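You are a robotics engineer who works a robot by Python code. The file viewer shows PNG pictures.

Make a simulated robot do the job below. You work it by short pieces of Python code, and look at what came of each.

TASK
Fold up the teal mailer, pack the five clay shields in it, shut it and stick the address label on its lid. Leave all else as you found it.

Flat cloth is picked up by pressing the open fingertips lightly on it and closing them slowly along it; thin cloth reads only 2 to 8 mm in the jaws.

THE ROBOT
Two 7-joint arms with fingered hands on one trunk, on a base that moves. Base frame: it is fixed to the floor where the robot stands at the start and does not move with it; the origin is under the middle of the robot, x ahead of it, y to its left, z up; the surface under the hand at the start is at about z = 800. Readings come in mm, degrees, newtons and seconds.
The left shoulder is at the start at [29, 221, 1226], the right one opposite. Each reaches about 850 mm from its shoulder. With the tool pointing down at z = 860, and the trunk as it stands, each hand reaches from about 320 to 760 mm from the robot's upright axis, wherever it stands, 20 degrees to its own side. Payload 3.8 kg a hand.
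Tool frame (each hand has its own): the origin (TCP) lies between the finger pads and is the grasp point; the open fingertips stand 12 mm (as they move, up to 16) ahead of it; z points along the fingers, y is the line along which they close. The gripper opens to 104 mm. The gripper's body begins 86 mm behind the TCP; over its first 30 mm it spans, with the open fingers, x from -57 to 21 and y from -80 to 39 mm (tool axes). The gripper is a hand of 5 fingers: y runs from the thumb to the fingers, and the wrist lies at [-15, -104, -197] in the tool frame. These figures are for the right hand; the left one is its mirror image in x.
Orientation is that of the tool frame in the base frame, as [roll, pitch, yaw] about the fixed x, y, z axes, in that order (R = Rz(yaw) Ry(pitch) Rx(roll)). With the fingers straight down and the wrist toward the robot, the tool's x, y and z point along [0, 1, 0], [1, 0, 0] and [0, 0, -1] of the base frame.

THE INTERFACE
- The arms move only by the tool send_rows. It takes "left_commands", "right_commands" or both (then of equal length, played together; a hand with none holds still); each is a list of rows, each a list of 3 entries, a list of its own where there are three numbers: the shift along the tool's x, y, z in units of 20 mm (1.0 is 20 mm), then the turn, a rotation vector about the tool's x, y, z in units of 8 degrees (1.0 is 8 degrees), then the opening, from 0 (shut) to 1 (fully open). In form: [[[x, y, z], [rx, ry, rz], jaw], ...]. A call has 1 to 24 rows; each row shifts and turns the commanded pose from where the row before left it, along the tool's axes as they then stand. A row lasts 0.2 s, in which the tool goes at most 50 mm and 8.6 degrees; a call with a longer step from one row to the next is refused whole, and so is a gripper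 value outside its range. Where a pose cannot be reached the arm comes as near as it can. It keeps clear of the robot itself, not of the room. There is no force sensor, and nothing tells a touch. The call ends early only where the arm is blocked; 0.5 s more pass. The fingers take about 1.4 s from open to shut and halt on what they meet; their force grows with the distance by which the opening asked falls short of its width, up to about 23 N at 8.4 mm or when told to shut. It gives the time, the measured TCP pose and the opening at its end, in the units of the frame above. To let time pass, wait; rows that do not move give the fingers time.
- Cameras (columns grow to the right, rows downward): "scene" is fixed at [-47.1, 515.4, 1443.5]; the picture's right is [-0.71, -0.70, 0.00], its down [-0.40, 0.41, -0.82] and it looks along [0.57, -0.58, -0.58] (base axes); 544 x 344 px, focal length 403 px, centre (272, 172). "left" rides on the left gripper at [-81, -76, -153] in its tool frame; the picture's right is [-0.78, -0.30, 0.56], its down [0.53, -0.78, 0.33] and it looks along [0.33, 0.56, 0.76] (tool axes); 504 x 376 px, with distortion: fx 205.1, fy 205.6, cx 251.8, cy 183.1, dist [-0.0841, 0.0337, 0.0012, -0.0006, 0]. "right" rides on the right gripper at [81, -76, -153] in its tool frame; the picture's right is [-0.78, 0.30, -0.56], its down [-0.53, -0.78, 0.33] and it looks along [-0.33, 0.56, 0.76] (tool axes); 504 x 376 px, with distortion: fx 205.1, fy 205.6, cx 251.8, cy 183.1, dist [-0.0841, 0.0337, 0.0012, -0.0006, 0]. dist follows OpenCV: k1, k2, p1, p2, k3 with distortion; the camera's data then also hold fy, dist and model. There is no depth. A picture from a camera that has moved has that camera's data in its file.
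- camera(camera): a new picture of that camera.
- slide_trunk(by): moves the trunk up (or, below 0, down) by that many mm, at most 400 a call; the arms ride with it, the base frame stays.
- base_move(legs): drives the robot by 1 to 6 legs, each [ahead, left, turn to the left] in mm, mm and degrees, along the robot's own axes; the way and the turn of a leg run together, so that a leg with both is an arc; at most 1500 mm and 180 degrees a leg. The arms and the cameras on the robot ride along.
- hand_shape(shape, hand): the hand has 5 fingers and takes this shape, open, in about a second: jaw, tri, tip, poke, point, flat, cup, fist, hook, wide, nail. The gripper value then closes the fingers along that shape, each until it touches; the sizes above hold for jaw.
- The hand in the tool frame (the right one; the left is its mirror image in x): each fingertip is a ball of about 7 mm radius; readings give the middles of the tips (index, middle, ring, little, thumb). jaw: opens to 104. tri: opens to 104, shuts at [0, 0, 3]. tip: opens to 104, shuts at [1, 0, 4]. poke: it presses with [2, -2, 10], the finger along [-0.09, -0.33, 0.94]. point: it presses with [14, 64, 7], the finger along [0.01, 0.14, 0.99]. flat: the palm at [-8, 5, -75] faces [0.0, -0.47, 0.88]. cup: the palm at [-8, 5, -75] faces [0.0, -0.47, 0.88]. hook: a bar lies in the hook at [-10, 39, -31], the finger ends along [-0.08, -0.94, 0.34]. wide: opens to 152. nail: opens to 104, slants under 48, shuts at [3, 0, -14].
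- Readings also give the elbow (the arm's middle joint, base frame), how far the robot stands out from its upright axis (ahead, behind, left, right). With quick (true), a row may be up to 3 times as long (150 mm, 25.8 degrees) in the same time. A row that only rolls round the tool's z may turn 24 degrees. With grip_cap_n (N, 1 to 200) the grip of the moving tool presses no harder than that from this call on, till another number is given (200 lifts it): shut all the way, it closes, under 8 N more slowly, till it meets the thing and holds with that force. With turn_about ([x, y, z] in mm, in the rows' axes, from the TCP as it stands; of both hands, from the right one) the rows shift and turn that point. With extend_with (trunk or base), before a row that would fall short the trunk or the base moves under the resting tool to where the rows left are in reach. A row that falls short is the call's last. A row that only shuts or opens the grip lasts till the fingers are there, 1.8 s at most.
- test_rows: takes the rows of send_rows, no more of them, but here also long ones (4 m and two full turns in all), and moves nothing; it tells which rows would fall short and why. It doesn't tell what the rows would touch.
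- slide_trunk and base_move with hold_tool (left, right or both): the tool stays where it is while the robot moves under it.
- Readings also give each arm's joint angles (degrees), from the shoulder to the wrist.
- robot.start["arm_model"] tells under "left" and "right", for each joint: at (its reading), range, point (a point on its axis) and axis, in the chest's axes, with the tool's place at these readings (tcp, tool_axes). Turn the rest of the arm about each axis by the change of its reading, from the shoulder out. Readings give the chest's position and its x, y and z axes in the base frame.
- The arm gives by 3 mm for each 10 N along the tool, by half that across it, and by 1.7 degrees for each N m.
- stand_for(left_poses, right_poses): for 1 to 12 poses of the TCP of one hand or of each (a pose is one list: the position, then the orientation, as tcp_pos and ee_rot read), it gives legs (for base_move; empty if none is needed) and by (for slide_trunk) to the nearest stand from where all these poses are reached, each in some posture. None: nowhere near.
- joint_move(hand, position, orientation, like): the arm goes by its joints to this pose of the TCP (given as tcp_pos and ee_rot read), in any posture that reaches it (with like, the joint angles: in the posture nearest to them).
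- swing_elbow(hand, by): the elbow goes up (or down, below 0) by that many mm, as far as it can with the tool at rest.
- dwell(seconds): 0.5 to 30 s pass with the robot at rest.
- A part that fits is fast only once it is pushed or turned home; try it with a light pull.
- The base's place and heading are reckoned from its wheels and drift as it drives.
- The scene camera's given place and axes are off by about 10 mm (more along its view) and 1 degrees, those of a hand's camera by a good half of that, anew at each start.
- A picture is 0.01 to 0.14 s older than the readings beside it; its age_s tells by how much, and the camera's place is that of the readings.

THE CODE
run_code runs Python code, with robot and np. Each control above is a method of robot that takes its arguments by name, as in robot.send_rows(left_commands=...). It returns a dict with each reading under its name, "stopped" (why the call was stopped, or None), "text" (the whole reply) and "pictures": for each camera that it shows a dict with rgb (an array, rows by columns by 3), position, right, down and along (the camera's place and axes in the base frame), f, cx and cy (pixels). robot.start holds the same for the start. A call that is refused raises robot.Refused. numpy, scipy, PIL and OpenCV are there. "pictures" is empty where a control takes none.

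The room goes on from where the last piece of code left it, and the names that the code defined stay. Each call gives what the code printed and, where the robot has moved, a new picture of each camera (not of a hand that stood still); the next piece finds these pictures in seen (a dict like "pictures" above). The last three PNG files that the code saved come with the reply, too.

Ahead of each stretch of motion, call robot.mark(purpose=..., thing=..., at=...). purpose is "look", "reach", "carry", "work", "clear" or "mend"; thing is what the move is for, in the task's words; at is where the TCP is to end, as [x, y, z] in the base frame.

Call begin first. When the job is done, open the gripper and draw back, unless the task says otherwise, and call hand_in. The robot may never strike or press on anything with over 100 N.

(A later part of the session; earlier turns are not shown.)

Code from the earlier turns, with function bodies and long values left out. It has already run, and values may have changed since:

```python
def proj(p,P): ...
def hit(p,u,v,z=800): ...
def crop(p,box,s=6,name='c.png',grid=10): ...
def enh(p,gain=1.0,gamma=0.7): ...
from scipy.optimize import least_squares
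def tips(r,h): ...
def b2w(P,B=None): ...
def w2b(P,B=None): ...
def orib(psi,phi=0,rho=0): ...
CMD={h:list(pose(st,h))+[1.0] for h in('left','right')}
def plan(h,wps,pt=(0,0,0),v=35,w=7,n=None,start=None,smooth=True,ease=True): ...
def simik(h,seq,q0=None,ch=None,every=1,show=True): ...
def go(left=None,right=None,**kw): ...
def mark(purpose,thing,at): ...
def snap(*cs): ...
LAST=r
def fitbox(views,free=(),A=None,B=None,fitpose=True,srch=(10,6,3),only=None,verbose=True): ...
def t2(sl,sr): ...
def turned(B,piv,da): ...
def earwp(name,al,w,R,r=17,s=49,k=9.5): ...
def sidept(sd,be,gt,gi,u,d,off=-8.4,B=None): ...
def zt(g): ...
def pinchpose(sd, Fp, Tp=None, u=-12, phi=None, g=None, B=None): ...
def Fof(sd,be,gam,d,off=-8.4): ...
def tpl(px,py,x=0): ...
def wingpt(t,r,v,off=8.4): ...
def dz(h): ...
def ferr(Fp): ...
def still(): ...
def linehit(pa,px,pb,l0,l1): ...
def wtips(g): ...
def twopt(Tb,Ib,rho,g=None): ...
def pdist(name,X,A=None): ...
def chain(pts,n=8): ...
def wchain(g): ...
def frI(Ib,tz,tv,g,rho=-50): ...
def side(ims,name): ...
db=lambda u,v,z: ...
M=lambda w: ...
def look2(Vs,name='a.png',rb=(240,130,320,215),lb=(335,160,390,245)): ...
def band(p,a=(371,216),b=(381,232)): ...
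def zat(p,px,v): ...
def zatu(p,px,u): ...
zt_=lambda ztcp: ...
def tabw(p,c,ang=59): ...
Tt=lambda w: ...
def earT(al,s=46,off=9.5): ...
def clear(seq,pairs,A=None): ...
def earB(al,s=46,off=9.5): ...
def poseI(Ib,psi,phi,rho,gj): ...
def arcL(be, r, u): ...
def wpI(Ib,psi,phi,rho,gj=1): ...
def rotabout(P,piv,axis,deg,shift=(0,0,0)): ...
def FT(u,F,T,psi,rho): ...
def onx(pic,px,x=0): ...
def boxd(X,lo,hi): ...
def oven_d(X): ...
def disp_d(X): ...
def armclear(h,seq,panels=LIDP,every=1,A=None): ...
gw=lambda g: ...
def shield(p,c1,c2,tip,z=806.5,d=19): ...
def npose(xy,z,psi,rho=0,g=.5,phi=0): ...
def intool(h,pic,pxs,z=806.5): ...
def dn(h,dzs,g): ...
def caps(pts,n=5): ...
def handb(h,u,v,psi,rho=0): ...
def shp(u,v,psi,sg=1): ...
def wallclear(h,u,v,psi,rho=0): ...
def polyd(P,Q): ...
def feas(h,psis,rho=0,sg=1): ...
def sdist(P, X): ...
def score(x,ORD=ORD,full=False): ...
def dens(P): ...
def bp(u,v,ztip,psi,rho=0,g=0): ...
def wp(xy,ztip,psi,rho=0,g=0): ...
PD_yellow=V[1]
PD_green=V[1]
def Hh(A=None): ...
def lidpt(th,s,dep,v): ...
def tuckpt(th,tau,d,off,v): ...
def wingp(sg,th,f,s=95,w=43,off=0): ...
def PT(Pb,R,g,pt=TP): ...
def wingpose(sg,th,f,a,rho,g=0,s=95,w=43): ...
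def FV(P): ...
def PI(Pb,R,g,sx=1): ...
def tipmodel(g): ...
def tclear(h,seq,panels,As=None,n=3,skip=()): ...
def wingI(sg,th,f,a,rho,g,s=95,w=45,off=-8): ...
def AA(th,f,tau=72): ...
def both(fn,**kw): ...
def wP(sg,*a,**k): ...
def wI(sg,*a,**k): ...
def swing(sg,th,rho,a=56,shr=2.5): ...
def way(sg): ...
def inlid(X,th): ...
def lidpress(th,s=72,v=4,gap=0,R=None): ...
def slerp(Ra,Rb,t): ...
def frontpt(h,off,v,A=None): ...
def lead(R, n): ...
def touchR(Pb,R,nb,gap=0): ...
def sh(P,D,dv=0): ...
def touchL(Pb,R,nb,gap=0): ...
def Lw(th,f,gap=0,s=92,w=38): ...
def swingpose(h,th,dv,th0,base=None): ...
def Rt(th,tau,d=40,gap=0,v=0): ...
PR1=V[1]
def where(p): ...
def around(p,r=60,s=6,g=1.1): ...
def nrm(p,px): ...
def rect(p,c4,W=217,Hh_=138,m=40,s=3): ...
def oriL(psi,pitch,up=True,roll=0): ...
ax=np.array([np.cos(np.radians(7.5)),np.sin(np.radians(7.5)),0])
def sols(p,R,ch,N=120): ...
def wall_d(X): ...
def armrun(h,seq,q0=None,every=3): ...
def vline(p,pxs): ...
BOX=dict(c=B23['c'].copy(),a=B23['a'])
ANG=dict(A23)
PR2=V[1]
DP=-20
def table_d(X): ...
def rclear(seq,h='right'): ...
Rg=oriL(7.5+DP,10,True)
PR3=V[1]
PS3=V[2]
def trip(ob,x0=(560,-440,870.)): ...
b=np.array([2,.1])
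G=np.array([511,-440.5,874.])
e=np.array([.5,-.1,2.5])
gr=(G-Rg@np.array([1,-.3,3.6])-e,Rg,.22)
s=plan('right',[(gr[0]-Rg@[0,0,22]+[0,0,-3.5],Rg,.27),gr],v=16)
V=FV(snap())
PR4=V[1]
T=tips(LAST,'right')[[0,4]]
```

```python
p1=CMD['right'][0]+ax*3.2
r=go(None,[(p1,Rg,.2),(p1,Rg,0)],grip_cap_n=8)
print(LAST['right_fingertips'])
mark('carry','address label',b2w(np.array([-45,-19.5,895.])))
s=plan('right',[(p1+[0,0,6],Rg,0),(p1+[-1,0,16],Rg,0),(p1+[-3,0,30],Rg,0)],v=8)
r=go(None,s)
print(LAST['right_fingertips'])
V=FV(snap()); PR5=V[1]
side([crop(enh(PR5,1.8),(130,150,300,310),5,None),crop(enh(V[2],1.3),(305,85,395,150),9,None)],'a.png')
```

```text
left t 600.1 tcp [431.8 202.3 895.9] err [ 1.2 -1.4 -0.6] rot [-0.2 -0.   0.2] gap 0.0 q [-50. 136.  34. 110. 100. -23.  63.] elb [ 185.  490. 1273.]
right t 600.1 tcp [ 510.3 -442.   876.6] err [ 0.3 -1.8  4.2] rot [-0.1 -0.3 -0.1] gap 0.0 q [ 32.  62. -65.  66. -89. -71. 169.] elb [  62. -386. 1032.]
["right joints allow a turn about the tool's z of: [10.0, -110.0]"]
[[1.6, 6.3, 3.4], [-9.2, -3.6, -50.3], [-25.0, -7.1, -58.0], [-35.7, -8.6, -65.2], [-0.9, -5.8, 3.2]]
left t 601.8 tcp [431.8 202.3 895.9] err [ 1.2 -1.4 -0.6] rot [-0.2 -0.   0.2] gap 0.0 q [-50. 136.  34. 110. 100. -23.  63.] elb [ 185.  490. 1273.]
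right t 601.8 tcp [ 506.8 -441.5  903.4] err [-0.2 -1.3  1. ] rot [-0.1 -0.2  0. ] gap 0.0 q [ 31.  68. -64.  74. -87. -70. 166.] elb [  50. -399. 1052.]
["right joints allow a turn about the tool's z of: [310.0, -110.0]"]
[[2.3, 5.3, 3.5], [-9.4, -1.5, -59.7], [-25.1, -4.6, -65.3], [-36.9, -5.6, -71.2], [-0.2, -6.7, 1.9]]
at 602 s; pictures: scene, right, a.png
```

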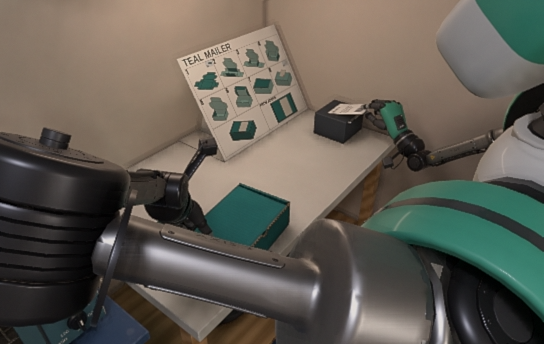

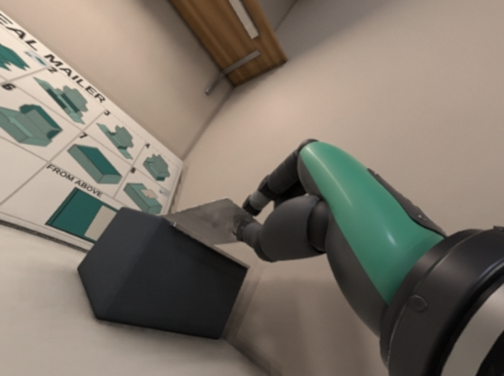

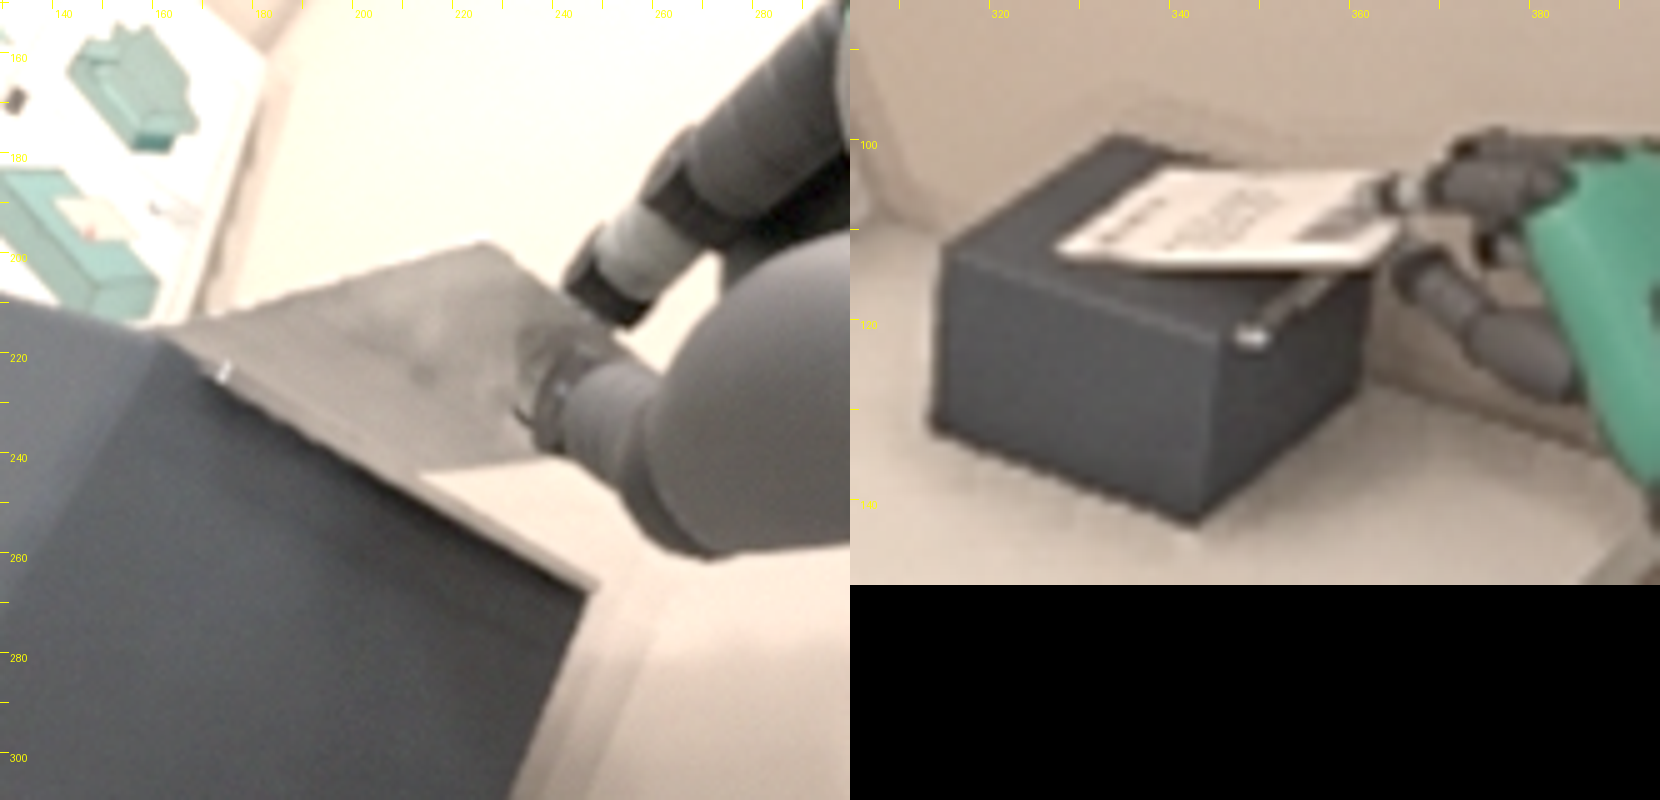

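```python
p1=CMD['right'][0]
Rc=oriL(BOX['a']+DP,8,True)
s=plan('right',[(p1+[-8,3,28],Rg,0),(np.array([480,-350,952.]),Rg,0),(np.array([440,-110,950.]),Rc,0)],v=30,w=4)
t2(None,s); print(len(s))
r=go(None,s)
V=FV(snap()); PR6=V[1]
print(LAST['right_fingertips'])
side([crop(enh(PR6,1.8),(110,150,300,310),5,None),crop(enh(V[2],1.3),(255,105,355,185),9,None)],'a.png')
crop(enh(V[0],1.3),(304,0,504,200),4,'b.png')
```

```text
14 ['every row is in reach']
14
left t 605.1 tcp [431.8 202.3 896. ] err [ 1.2 -1.4 -0.5] rot [-0.2 -0.   0.2] gap 0.0 q [-50. 136.  34. 110. 100. -23.  63.] elb [ 185.  490. 1273.]
right t 605.1 tcp [ 439.5 -109.7  951.8] err [-0.5  0.3  1.8] rot [-0.2  0.  -0.3] gap 0.0 q [ 28.  54. -69. 114. -86. -80. 116.] elb [  61. -359.  994.]
["right joints allow a turn about the tool's z of: [140.0, -90.0]"]
[[2.3, 5.3, 3.5], [-9.4, -1.5, -59.7], [-25.1, -4.6, -65.3], [-36.9, -5.6, -71.2], [-0.2, -6.7, 1.9]]
at 605 s; pictures: scene, right, a.png, b.png
```

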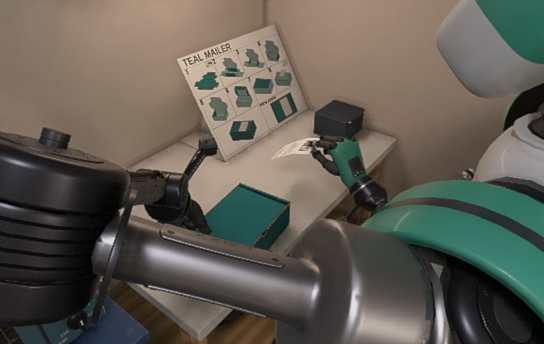

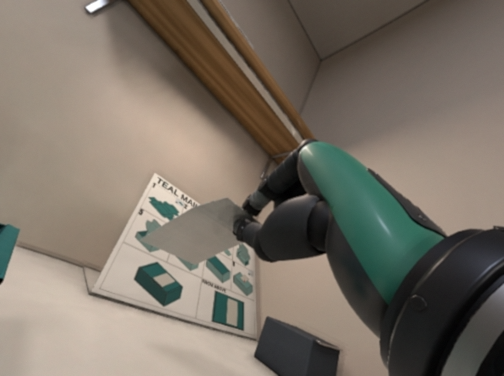

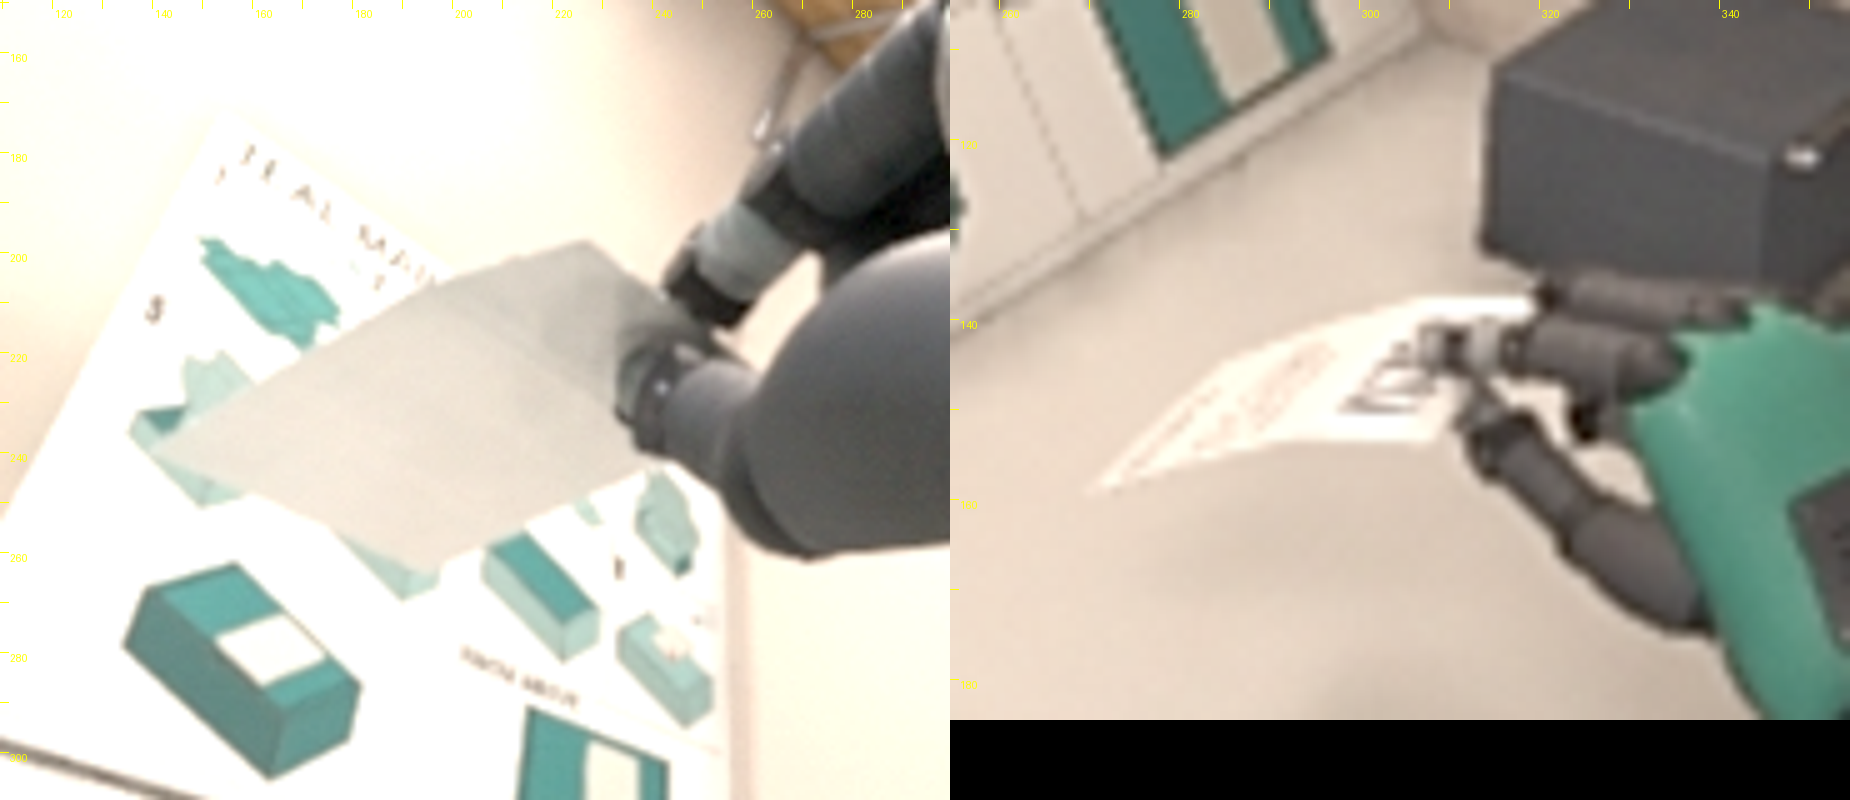

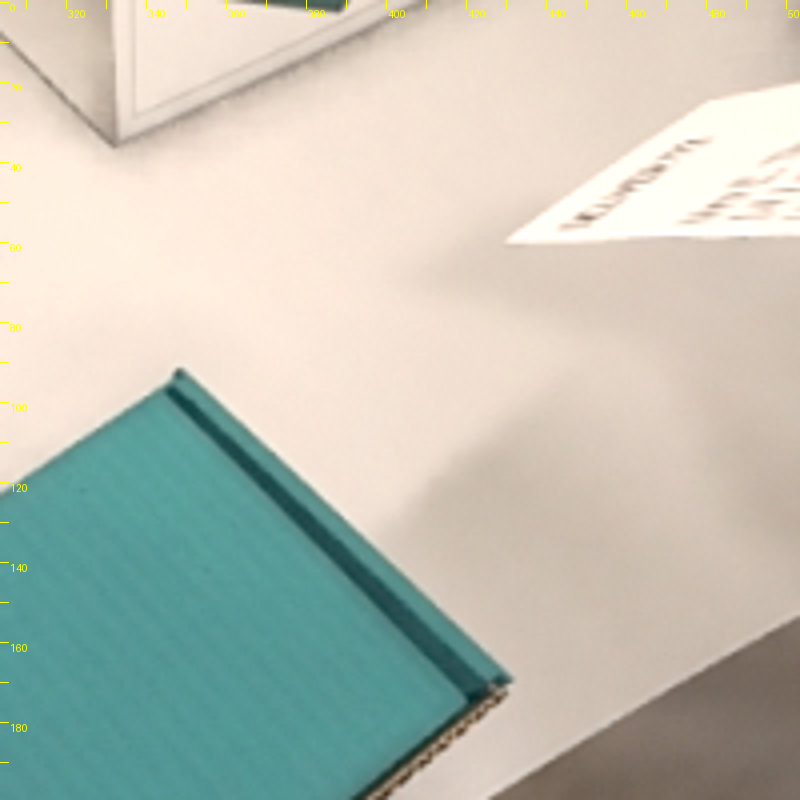

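```python
T=tips(LAST,'right')[[0,4]]; print(T.round(1),[proj(V[2],t).round(1) for t in T])
b2=np.array([1.0,0])
fl=trip([(V[0],(430,60),1),(V[1],(139.5,240.5),1),(V[2],np.array((269.5,159.5))+b2,1)],(520,-70,900.))
fr=trip([(V[0],(480.5,24.8),1),(V[1],(195.5,263.8),1),(V[2],np.array((285.5,144.8))+b2,1)],(540,-140,900.))
nl=trip([(V[1],(226.5,197.5),1),(V[2],np.array((307.8,153.3))+b2,1)],(430,-70,950.))
d=fl-fr; print('width',np.linalg.norm(d).round(1),'yaw',(np.degrees(np.arctan2(d[1],d[0]))-90).round(1),'side',np.linalg.norm(fl-nl).round(1),np.degrees(np.arctan2(*(fl-nl)[1::-1])).round(1))
tcp=np.array(LAST['right_tcp_pos']); 
for n,X in (('fl',fl),('fr',fr),('nl',nl)): print(n,(w2b(X)-w2b(tcp)).round(1))
```

```text
[[ 443.9 -107.9  956.6]
 [ 440.4 -110.   944.9]] [array([310. , 143.4]), array([311.5, 148. ])]
[519.8 -55.9 900.4] [ 0.4 -0.3 -0.4  0.2 -0.3  0.4]
[ 535.9 -128.1  903.2] [ 0.8 -0.2 -1.2  0.7 -0.7  0.2]
[423.3 -76.4 952.7] [ 0.3 -0.  -0.8  0.4]
width 74.0 yaw 12.6 side 111.6 12.0
fl [ 90.6  33.5 -51.4]
fr [ 89.4 -40.4 -48.6]
nl [-8.  36.2  0.9]
at 605 s; pictures: none, as the robot has not moved
```

```python
Rp=oriL(BOX['a']+DP+1.2,8,True)
hov=(b2w(np.array([-34,-17.6,927.5])),Rp,0)
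s=plan('right',[(b2w(np.array([-36,-80,945.])),Rp,0),hov],v=24,w=4)
print(len(s)); t2(None,s)
r=go(None,s)
V=FV(snap())
A24,B24=fitbox(V,('lid',),ANG,BOX,srch=(4,3,2),only=['front','back','lid','outL','outR','base'])
crop(enh(V[0],1.2),(230,70,470,290),5,'a.png')
side([crop(enh(V[1],1.8),(90,160,290,320),5,None),crop(enh(V[2],1.3),(200,160,310,250),8,None)],'b.png')
```

```text
10
10 ['every row is in reach']
left t 607.5 tcp [431.8 202.5 895.9] err [ 1.2 -1.2 -0.6] rot [-0.2 -0.   0.2] gap 0.0 q [-49. 136.  34. 110. 100. -23.  63.] elb [ 185.  490. 1273.]
right t 607.5 tcp [420.7  94.  928.2] err [ 1.2 -0.4  0.7] rot [-0.3 -0.1 -0.2] gap 0.0 q [ 30.  18. -77.  96. -94. -83. 100.] elb [ 103. -207.  912.]
["right joints allow a turn about the tool's z of: [90.0, -260.0]"]
n [60, 74, 21] med 0.60 c [447.7 119.5] a 13.22 {'lid': np.float64(84.5)}
at 608 s; pictures: scene, right, a.png, b.png
```

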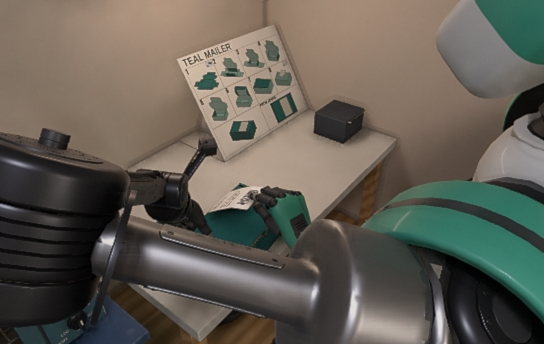

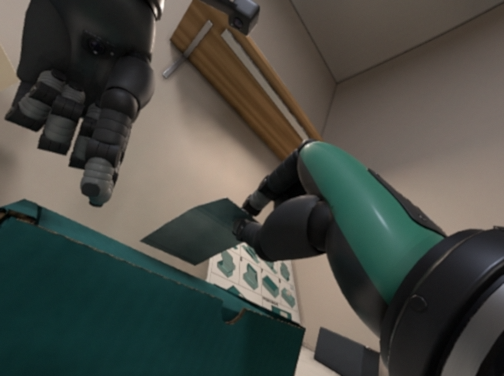

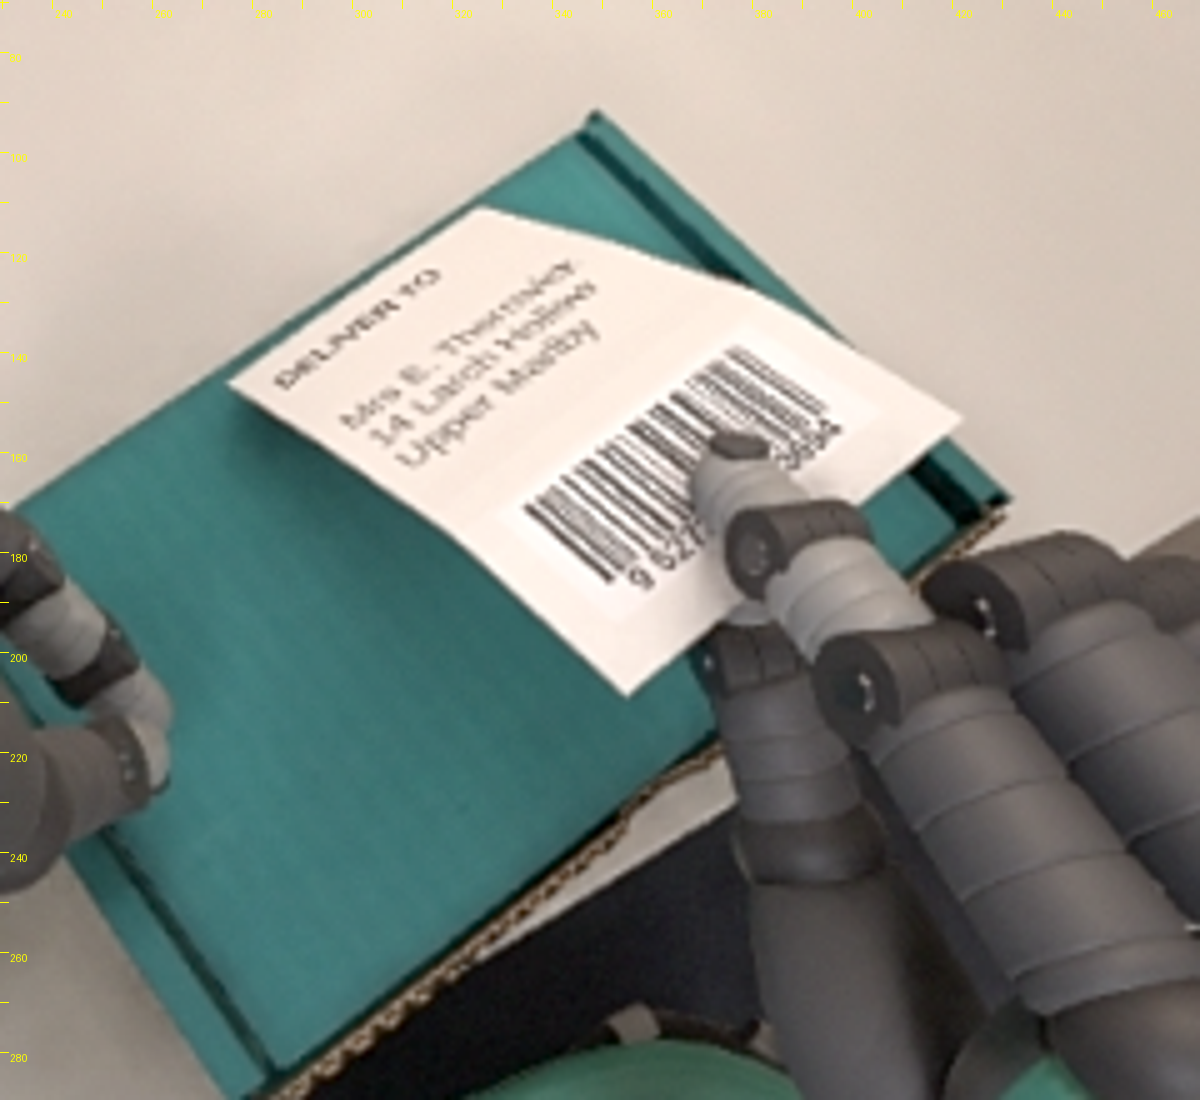

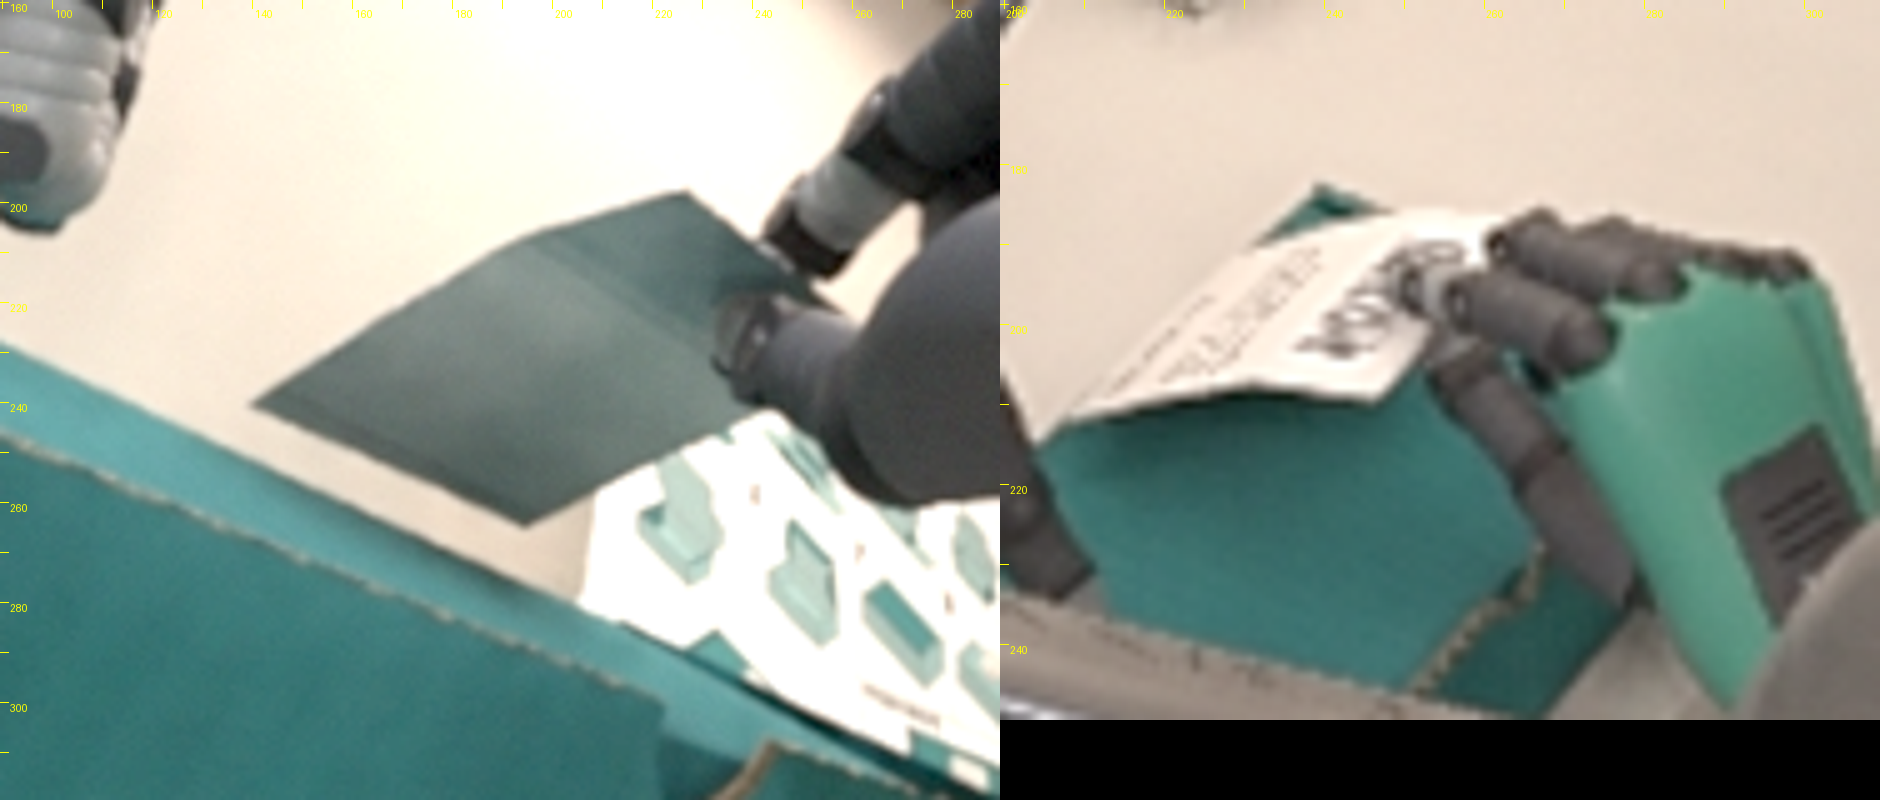

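```python
fl=trip([(V[0],(274.8,146),1),(V[1],(139.3,240.7),1)],(500,140,880.))
fr=trip([(V[0],(325,110.8),1),(V[1],(194.7,264.7),1)],(520,70,880.))
nl=trip([(V[0],(355,208.6),1),(V[1],(226.8,197.5),1),(V[2],(246.5,210),.5)],(410,130,930.))
for n,X in (('fl',fl),('fr',fr),('nl',nl),('nr',hit(V[0],421.8,153,nl[2]+2))): print(n,w2b(X).round(1))
print('lid back edge',[w2b(hit(V[0],*px,869.5)).round(1) for px in ((232,171.3),(270,145),(330,106),(344.5,96.3))])
print('lid right edge',[w2b(hit(V[0],*px,869.5)).round(1) for px in ((344.5,97),(372,125),(411,164),(421,174.5))])
print('lid front edge',[w2b(hit(V[0],*px,869.5)).round(1) for px in ((421,174.5),(372,216.5),(340,240.5),(286,283.5))])
print('lid left edge',[w2b(hit(V[0],*px,869.5)).round(1) for px in ((286,283.5),(255,239))])
```

```text
[498.7 151.1 878.9] [-0.1  0.   0.1  0. ]
[516.2  79.  881.8] [-0.  0.  0.  0.]
[402.4 129.  931.2] [-0.2  0.1  0.2  0.1 -0.1 -0.5]
fl [ 56.2  19.  878.9]
fr [ 56.4 -55.2 881.8]
nl [-42.6  20.  931.2]
nr [-41.7 -55.1 933.2]
lid back edge [array([ 63.8,  74.1, 869.5]), array([ 64.3,  19.4, 869.5]), array([ 62.9, -73.8, 869.5]), array([ 62.8, -98.8, 869.5])]
lid right edge [array([ 62. , -98. , 869.5]), array([ 12.1, -95.8, 869.5]), array([-50.2, -94.6, 869.5]), array([-65.3, -94. , 869.5])]
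lid front edge [array([-65.3, -94. , 869.5]), array([-66.2, -16.7, 869.5]), array([-64.5,  26.7, 869.5]), array([-64.8,  95.9, 869.5])]
lid left edge [array([-64.8,  95.9, 869.5]), array([-12.6,  96. , 869.5])]
at 608 s; pictures: none, as the robot has not moved
```

```python
k1=trip([(V[0],(322,177),1),(V[1],(194,207),1)],(450,140,915.)); print(np.linalg.norm(k1-nl).round(1),np.linalg.norm(k1-fl).round(1))
def Rlab(u,z,pit): return (b2w(np.array([u,-18.6,z])),oriL(BOX['a']+DP+1.2,pit,True),0)
sR=[Rlab(-34.2,922,8),Rlab(-34.3,917,8),Rlab(-37,911.5,9),Rlab(-39.5,906,10),Rlab(-41.7,901,11),Rlab(-43.3,897,12)]
tclear('right',sR[-1:]+[(sR[-1][0],sR[-1][1],.1)],['front','lid'],n=3)
RLq=CMD['left'][1]
def pat(u,v,gap):
    c=[np.array(x,float) for x in ((-2,4.5,4),(1,-5,3.5))]; k=min(c,key=lambda x:(RLq@x)[2]); m=(c[0]+c[1])/2
    p=b2w(np.array([u,v,0.]))-RLq@k; p[2]=869.9+7+gap-(RLq@k)[2]; return (p,RLq,0)
print(w2b(pat(42,-19,0)[0]).round(1),w2b(CMD['left'][0]).round(1))
sL=plan('left',[(b2w(np.array([36,50,900.])),RLq,0),pat(42,-19,16)],v=22)
sL=[tuple(CMD['left'])]*2+sL
tclear('left',sL[-1:],['lid'],n=3); t2(sL,sR)
r=go(sL,sR)
V=FV(snap())
crop(enh(V[0],1.2),(160,120,420,350),4,'a.png')
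side([crop(enh(V[1],1.8),(90,140,290,300),5,None),crop(enh(V[2],1.3),(200,160,310,250),8,None)],'b.png')
```

```text
[436.9 136.8 921. ] [-0.7  0.1  0.7  0.2]
36.9 76.1
0 [-43. -19. 897.] 0.00 [(-6, 'body', 'table'), (6, 'th', 'front'), (8, 'th', 'lid')]
1 [-43. -19. 897.] 0.10 [(-6, 'body', 'table'), (4, 'th', 'front'), (5, 'th', 'lid')]
[ 39.6 -14.6 880.8] [  2.2  86.  896.5]
0 [ 40. -15. 897.] 0.00 [(16, 'idx', 'lid'), (19, 'th', 'lid'), (31, 'curl', 'lid')]
9 ['left hand would fall short: row 9 (row 9: joint 1, 2 at its end (1 is at the shoulder); short by 5.0 mm and 0.0 degrees; another posture of the arm re']
left t 609.8 tcp [490.7 119.2 897.6] err [0.3 4.7 0.8] rot [-0.2 -0.   0.2] gap 0.0 q [-67. 147.  54.  93.  98. -32.  66.] elb [ 237.  441. 1232.]
right t 609.8 tcp [411.2  91.5 898.6] err [0.5 0.2 1.6] rot [-0.2 -0.1 -0.1] gap 0.0 q [ 28.  19. -78.  95. -92. -83. 102.] elb [  92. -206.  905.]
['left hand out of reach, approached as far as the arm can: row 9 (row 9: joint 1, 2 at its end (1 is at the shoulder); short by 6.0 mm and 0.0 degrees)', "left joints allow a turn about the tool's z of: [10.0, 0.0]", "right joints allow a turn about the tool's z of: [100.0, -270.0]"]
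at 610 s; pictures: scene, right, left, a.png, b.png
```

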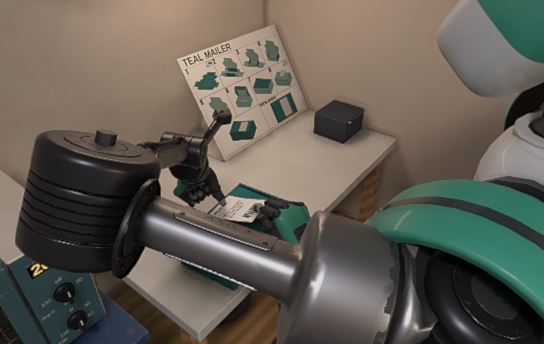

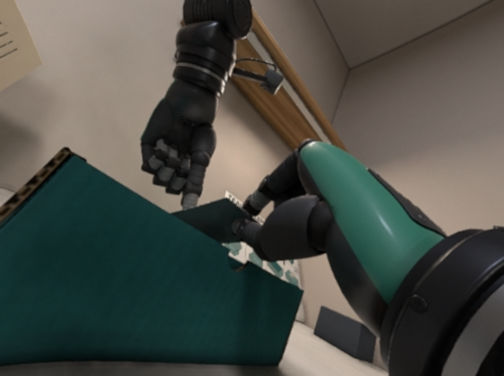

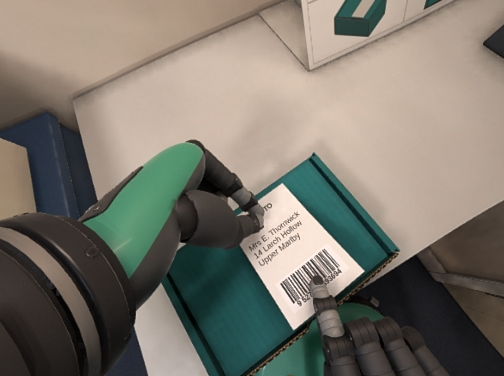

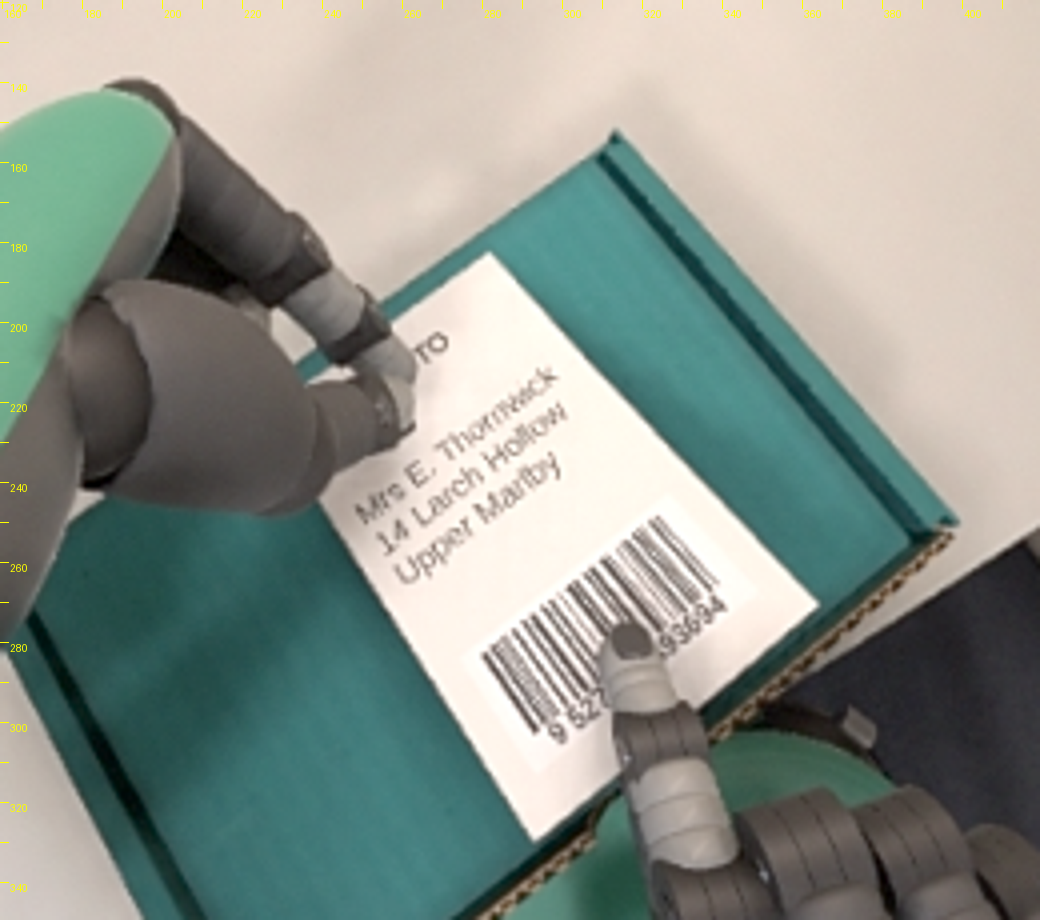

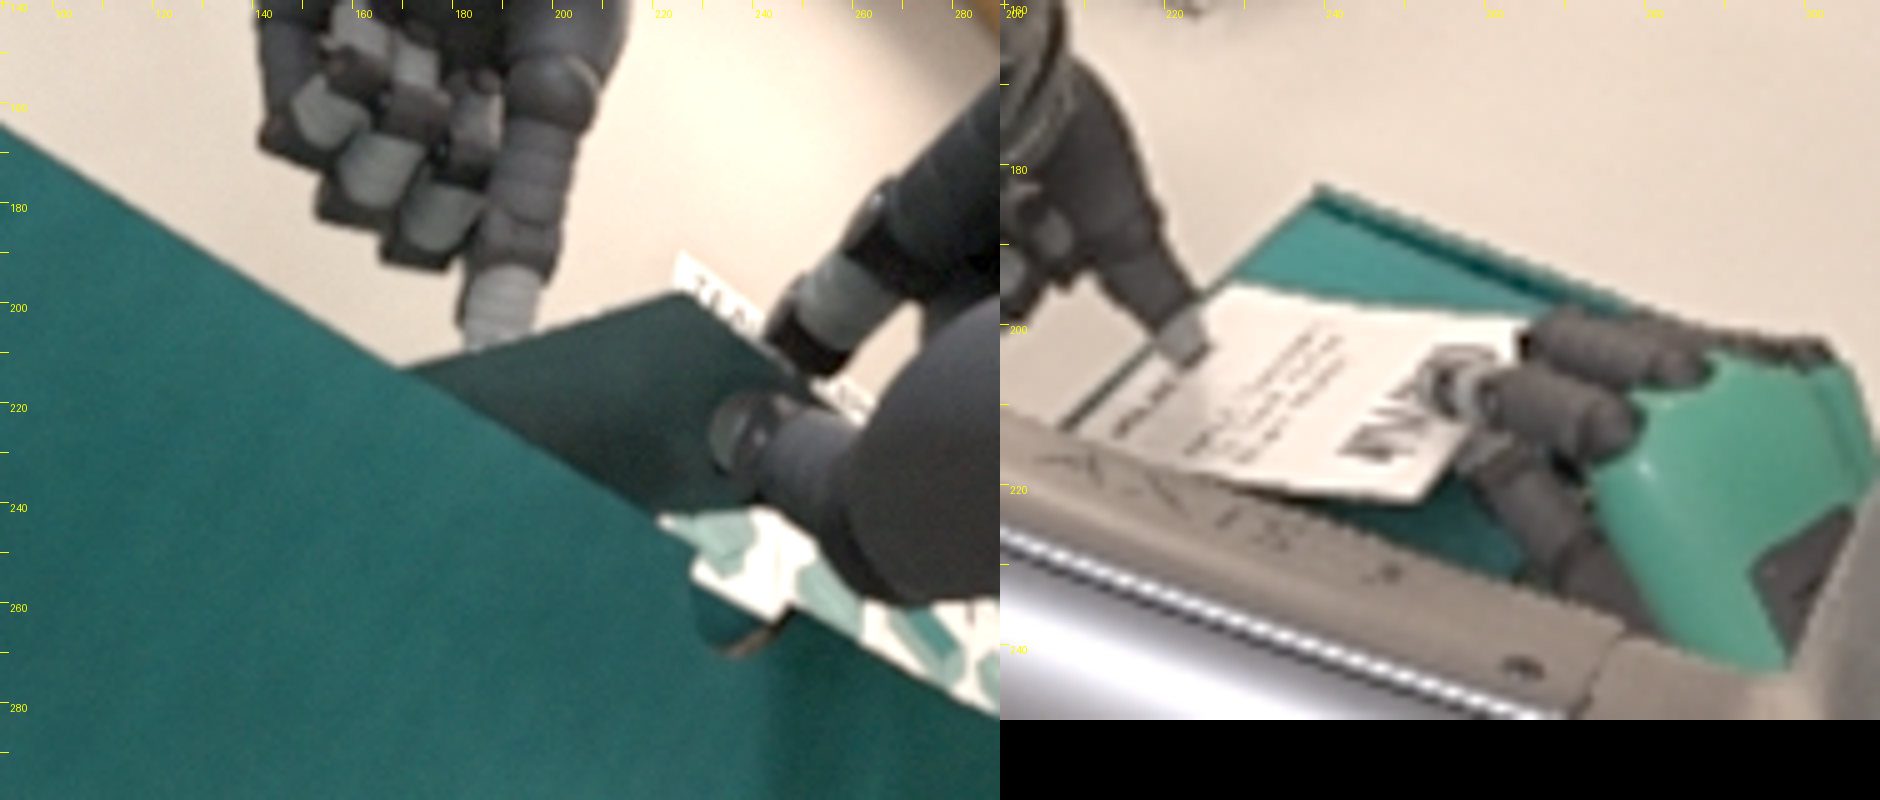

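```python
print('FR',w2b(hit(V[0],281.5,182.5,870)).round(1),'far edge',w2b(hit(V[0],259,198.5,870)).round(1),w2b(hit(V[0],237,215,870)).round(1))
nl=trip([(V[0],(293,329.5),1),(V[1],(226.3,197.5),1)],(400,130,900.)); print('NL',w2b(nl).round(1),'NR',w2b(hit(V[0],364,270.5,nl[2]+2)).round(1))
print('lid back',[w2b(hit(V[0],*px,869.5)).round(1) for px in ((255,195),(280,177),(308,158))],'right',[w2b(hit(V[0],*px,869.5)).round(1) for px in ((309,159.5),(387,254.5))])
print(robot.test_rows(left_commands=[[[0,0,0],[0,0,0],0]])['text'])
print(tips(LAST,'left')[[0,4]].round(1), (CMD['left'][0]+np.array(LAST['left_fingertips'])@CMD['left'][1].T)[[0,4]].round(1))
```

```text
FR [ 57.9 -56.1 870. ] far edge [ 57.9 -25.4 870. ] [ 57.2   4.2 870. ]
[394.4 125.2 902.1] [ 0.  0. -0. -0.]
NL [-51.2  18.1 902.1] NR [-50.1 -56.7 904.1]
lid back [array([ 63.8, -24.2, 869.5]), array([ 64.1, -58.9, 869.5]), array([ 63.2, -98.7, 869.5])] right [array([ 61.1, -98.4, 869.5]), array([-64.5, -95.6, 869.5])]
every row is in reach
left fingertips at the last pose, as now bent (base frame): [[495.0, 116.0, 894.0], [504.0, 154.0, 945.0], [501.0, 171.0, 944.0], [500.0, 184.0, 944.0], [486.0, 121.0, 896.0]]
[[494.8 115.  894.3]
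 [486.3 120.3 896.8]] [[494.4 110.4 893.4]
 [486.  115.7 896. ]]
at 610 s; pictures: scene
```

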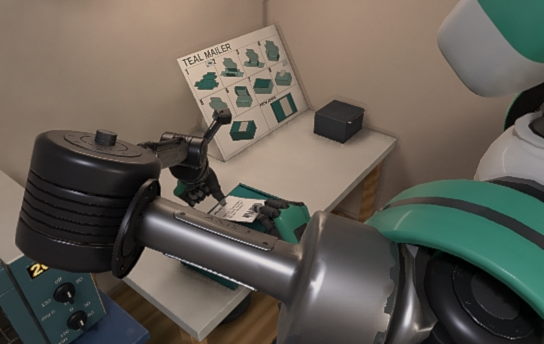

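```python
CMD['left'][0]=np.array([490.8,120.1,897.3])
Rcur=CMD['left'][1]
for psi,phi,rho in ((-16,-15,-32),(-22,-12,-30),(-12,-12,-36)):
    RLq=orib(psi,phi,rho)
    seq=plan('left',[pat(37,-19,6),pat(37,-19,-3),pat(20,-19,8),pat(0,-19,-4),pat(-20,-19,8),pat(-42,-19,-8),pat(-42,-45,-8),pat(42,-45,-3)],v=14,smooth=False)
    print(psi,phi,rho); t2(seq,None); q=simik('left',seq,every=100)
    tclear('left',[pat(37,-19,0)],['lid','topL'],n=4)
```

```text
-16 -15 -32
18 ['left hand would fall short: row 13, 15, 16, 17, 18 (row 13: joint 1, 2 at its end (1 is at the shoulder); short by 12.0 mm and 0.0 degrees; another po']
0 [489. 118. 893.] q [-66. 147.  51.  93. 102. -28.  61.] e0.0 elb [ 238.  440. 1232.] wr [ 442.  231. 1081.]
1 [486. 114. 885.] q [-66. 147.  48.  93. 114. -20.  46.] e1.9 elb [ 237.  443. 1231.] wr [ 440.  246. 1062.]
2 [481. 113. 880.] q [-66. 147.  47.  94. 112. -19.  49.] e2.2 elb [ 237.  443. 1230.] wr [ 435.  245. 1057.]
11 [424.  73. 873.] q [-65. 147.  47. 106.  76. -18.  88.] e5.3 elb [ 236.  441. 1235.] wr [ 376.  207. 1051.]
12 [437.  76. 873.] q [-65. 147.  47. 104.  82. -17.  82.] e8.2 elb [ 236.  441. 1235.] wr [ 387.  213. 1053.]
13 [450.  79. 874.] q [-65. 147.  47. 102.  87. -17.  76.] e11.6 elb [ 236.  441. 1235.] wr [ 397.  218. 1054.]
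14 [464.  82. 875.] q [-65. 147.  47. 100.  92. -17.  71.] e15.3 elb [ 236.  442. 1235.] wr [ 406.  224. 1056.]
15 [477.  85. 876.] q [-65. 147.  47.  99.  97. -16.  65.] e19.5 elb [ 236.  442. 1235.] wr [ 415.  229. 1058.]
16 [490.  88. 877.] q [-65. 147.  47.  97. 101. -16.  61.] e24.0 elb [ 236.  442. 1235.] wr [ 424.  235. 1060.]
17 [497.  90. 877.] q [-65. 147.  47.  96. 103. -16.  59.] e26.4 elb [ 236.  442. 1235.] wr [ 428.  238. 1061.]
0 [ 35. -14. 880.] 0.00 [(0, 'idx', 'lid'), (2, 'th', 'lid'), (13, 'curl', 'lid'), (43, 'body', 'lid')]
-22 -12 -30
19 ['left hand would fall short: row 3, 14, 15, 16, 17, 18 (row 3: joint 1, 2 at its end (1 is at the shoulder); short by 4.0 mm and 1.0 degrees; another p']
0 [490. 119. 894.] q [-66. 147.  52.  93. 100. -29.  62.] e1.6 elb [ 237.  441. 1233.] wr [ 441.  229. 1084.]
1 [487. 116. 889.] q [-66. 147.  49.  93. 109. -23.  49.] e1.2 elb [ 237.  441. 1232.] wr [ 441.  239. 1071.]
2 [486. 114. 879.] q [-66. 147.  47.  93. 114. -19.  41.] e5.0 elb [ 237.  442. 1231.] wr [ 438.  246. 1059.]
12 [426.  73. 873.] q [-66. 147.  48. 105.  79. -19.  79.] e3.8 elb [ 238.  441. 1232.] wr [ 381.  205. 1052.]
13 [439.  76. 874.] q [-66. 147.  48. 103.  84. -18.  74.] e6.7 elb [ 238.  441. 1232.] wr [ 391.  210. 1054.]
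14 [452.  79. 874.] q [-66. 147.  48. 101.  89. -18.  68.] e10.0 elb [ 238.  441. 1232.] wr [ 401.  216. 1055.]
15 [465.  82. 875.] q [-66. 147.  48.  99.  94. -17.  63.] e13.7 elb [ 238.  441. 1232.] wr [ 410.  221. 1057.]
16 [478.  86. 876.] q [-66. 147.  48.  98.  98. -17.  58.] e17.8 elb [ 238.  441. 1232.] wr [ 419.  227. 1059.]
17 [490.  89. 877.] q [-66. 147.  48.  96. 102. -17.  54.] e22.2 elb [ 238.  441. 1232.] wr [ 427.  232. 1061.]
18 [497.  90. 877.] q [-66. 147.  48.  95. 104. -17.  52.] e24.5 elb [ 238.  441. 1232.] wr [ 431.  235. 1062.]
0 [ 35. -14. 880.] 0.00 [(0, 'idx', 'lid'), (2, 'th', 'lid'), (16, 'curl', 'lid'), (48, 'body', 'lid')]
-12 -12 -36
18 ['left hand would fall short: row 15, 16, 17, 18 (row 15: joint 1, 2 at its end (1 is at the shoulder); short by 6.0 mm and 0.0 degrees; another posture']
0 [489. 118. 894.] q [-66. 146.  51.  95.  97. -27.  67.] e0.0 elb [ 236.  444. 1232.] wr [ 436.  231. 1080.]
13 [449.  79. 874.] q [-65. 147.  45. 105.  58. -14. 109.] e2.9 elb [ 237.  442. 1233.] wr [ 382.  218. 1040.]
14 [462.  82. 875.] q [-65. 147.  45. 103.  65. -13. 102.] e6.3 elb [ 237.  442. 1233.] wr [ 393.  223. 1042.]
15 [476.  85. 875.] q [-65. 147.  45. 100.  72. -12.  94.] e10.2 elb [ 237.  442. 1233.] wr [ 403.  229. 1044.]
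16 [489.  88. 876.] q [-65. 147.  45.  99.  79. -12.  87.] e14.5 elb [ 237.  442. 1233.] wr [ 413.  235. 1047.]
17 [496.  90. 877.] q [-65. 147.  45.  98.  82. -11.  84.] e16.8 elb [ 237.  442. 1233.] wr [ 418.  237. 1048.]
0 [ 34. -14. 880.] 0.00 [(0, 'idx', 'lid'), (2, 'th', 'lid'), (10, 'curl', 'lid'), (36, 'body', 'lid')]
at 610 s; pictures: scene
```

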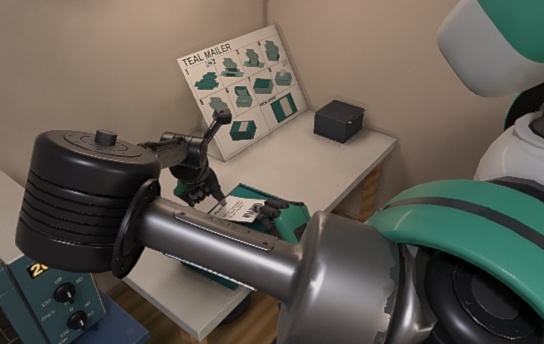

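```python
RLq=orib(-12,-12,-36)
sL=plan('left',[pat(38,-18,9)],n=3)+[pat(38,-18,4),pat(38,-18,0),pat(38,-18,-3),pat(38,-18,-3)]
sR=[tuple(CMD['right'])]*3+[Rlab(-42.7,896,12),Rlab(-42,895,12)]
t2(sL,sR)
mark('work','address label: press it onto the lid',sL[-1][0])
r=go(sL,sR)
print(LAST['left_fingertips'],tips(LAST,'left')[[0,4]].round(1))
V=FV(snap())
crop(enh(V[0],1.2),(160,120,420,350),4,'a.png')
crop(enh(V[2],1.3),(195,160,305,250),9,'b.png')
```

```text
7 ['every row is in reach']
left t 611.4 tcp [486.1 114.8 880.1] err [ 0.1 -0.4  3.5] rot [-0.5 -0.5  0.3] gap 0.0 q [-67. 144.  47.  97.  90. -13.  72.] elb [ 234.  456. 1225.]
right t 611.4 tcp [411.4  91.9 896.7] err [-0.6  0.3  1.7] rot [-0.3 -0.1 -0.2] gap 0.0 q [ 28.  18. -78.  94. -92. -83. 102.] elb [  93. -207.  909.]
["left joints allow a turn about the tool's z of: [0.0, -10.0]", "right joints allow a turn about the tool's z of: [90.0, -270.0]"]
[[-2.7, 5.0, 3.6], [9.1, -1.1, -59.1], [24.9, -5.2, -64.4], [37.4, -6.6, -70.2], [1.7, -4.0, 1.4]] [[490.4 110.1 878.1]
 [481.9 115.7 878.6]]
at 611 s; pictures: scene, left, a.png, b.png
```

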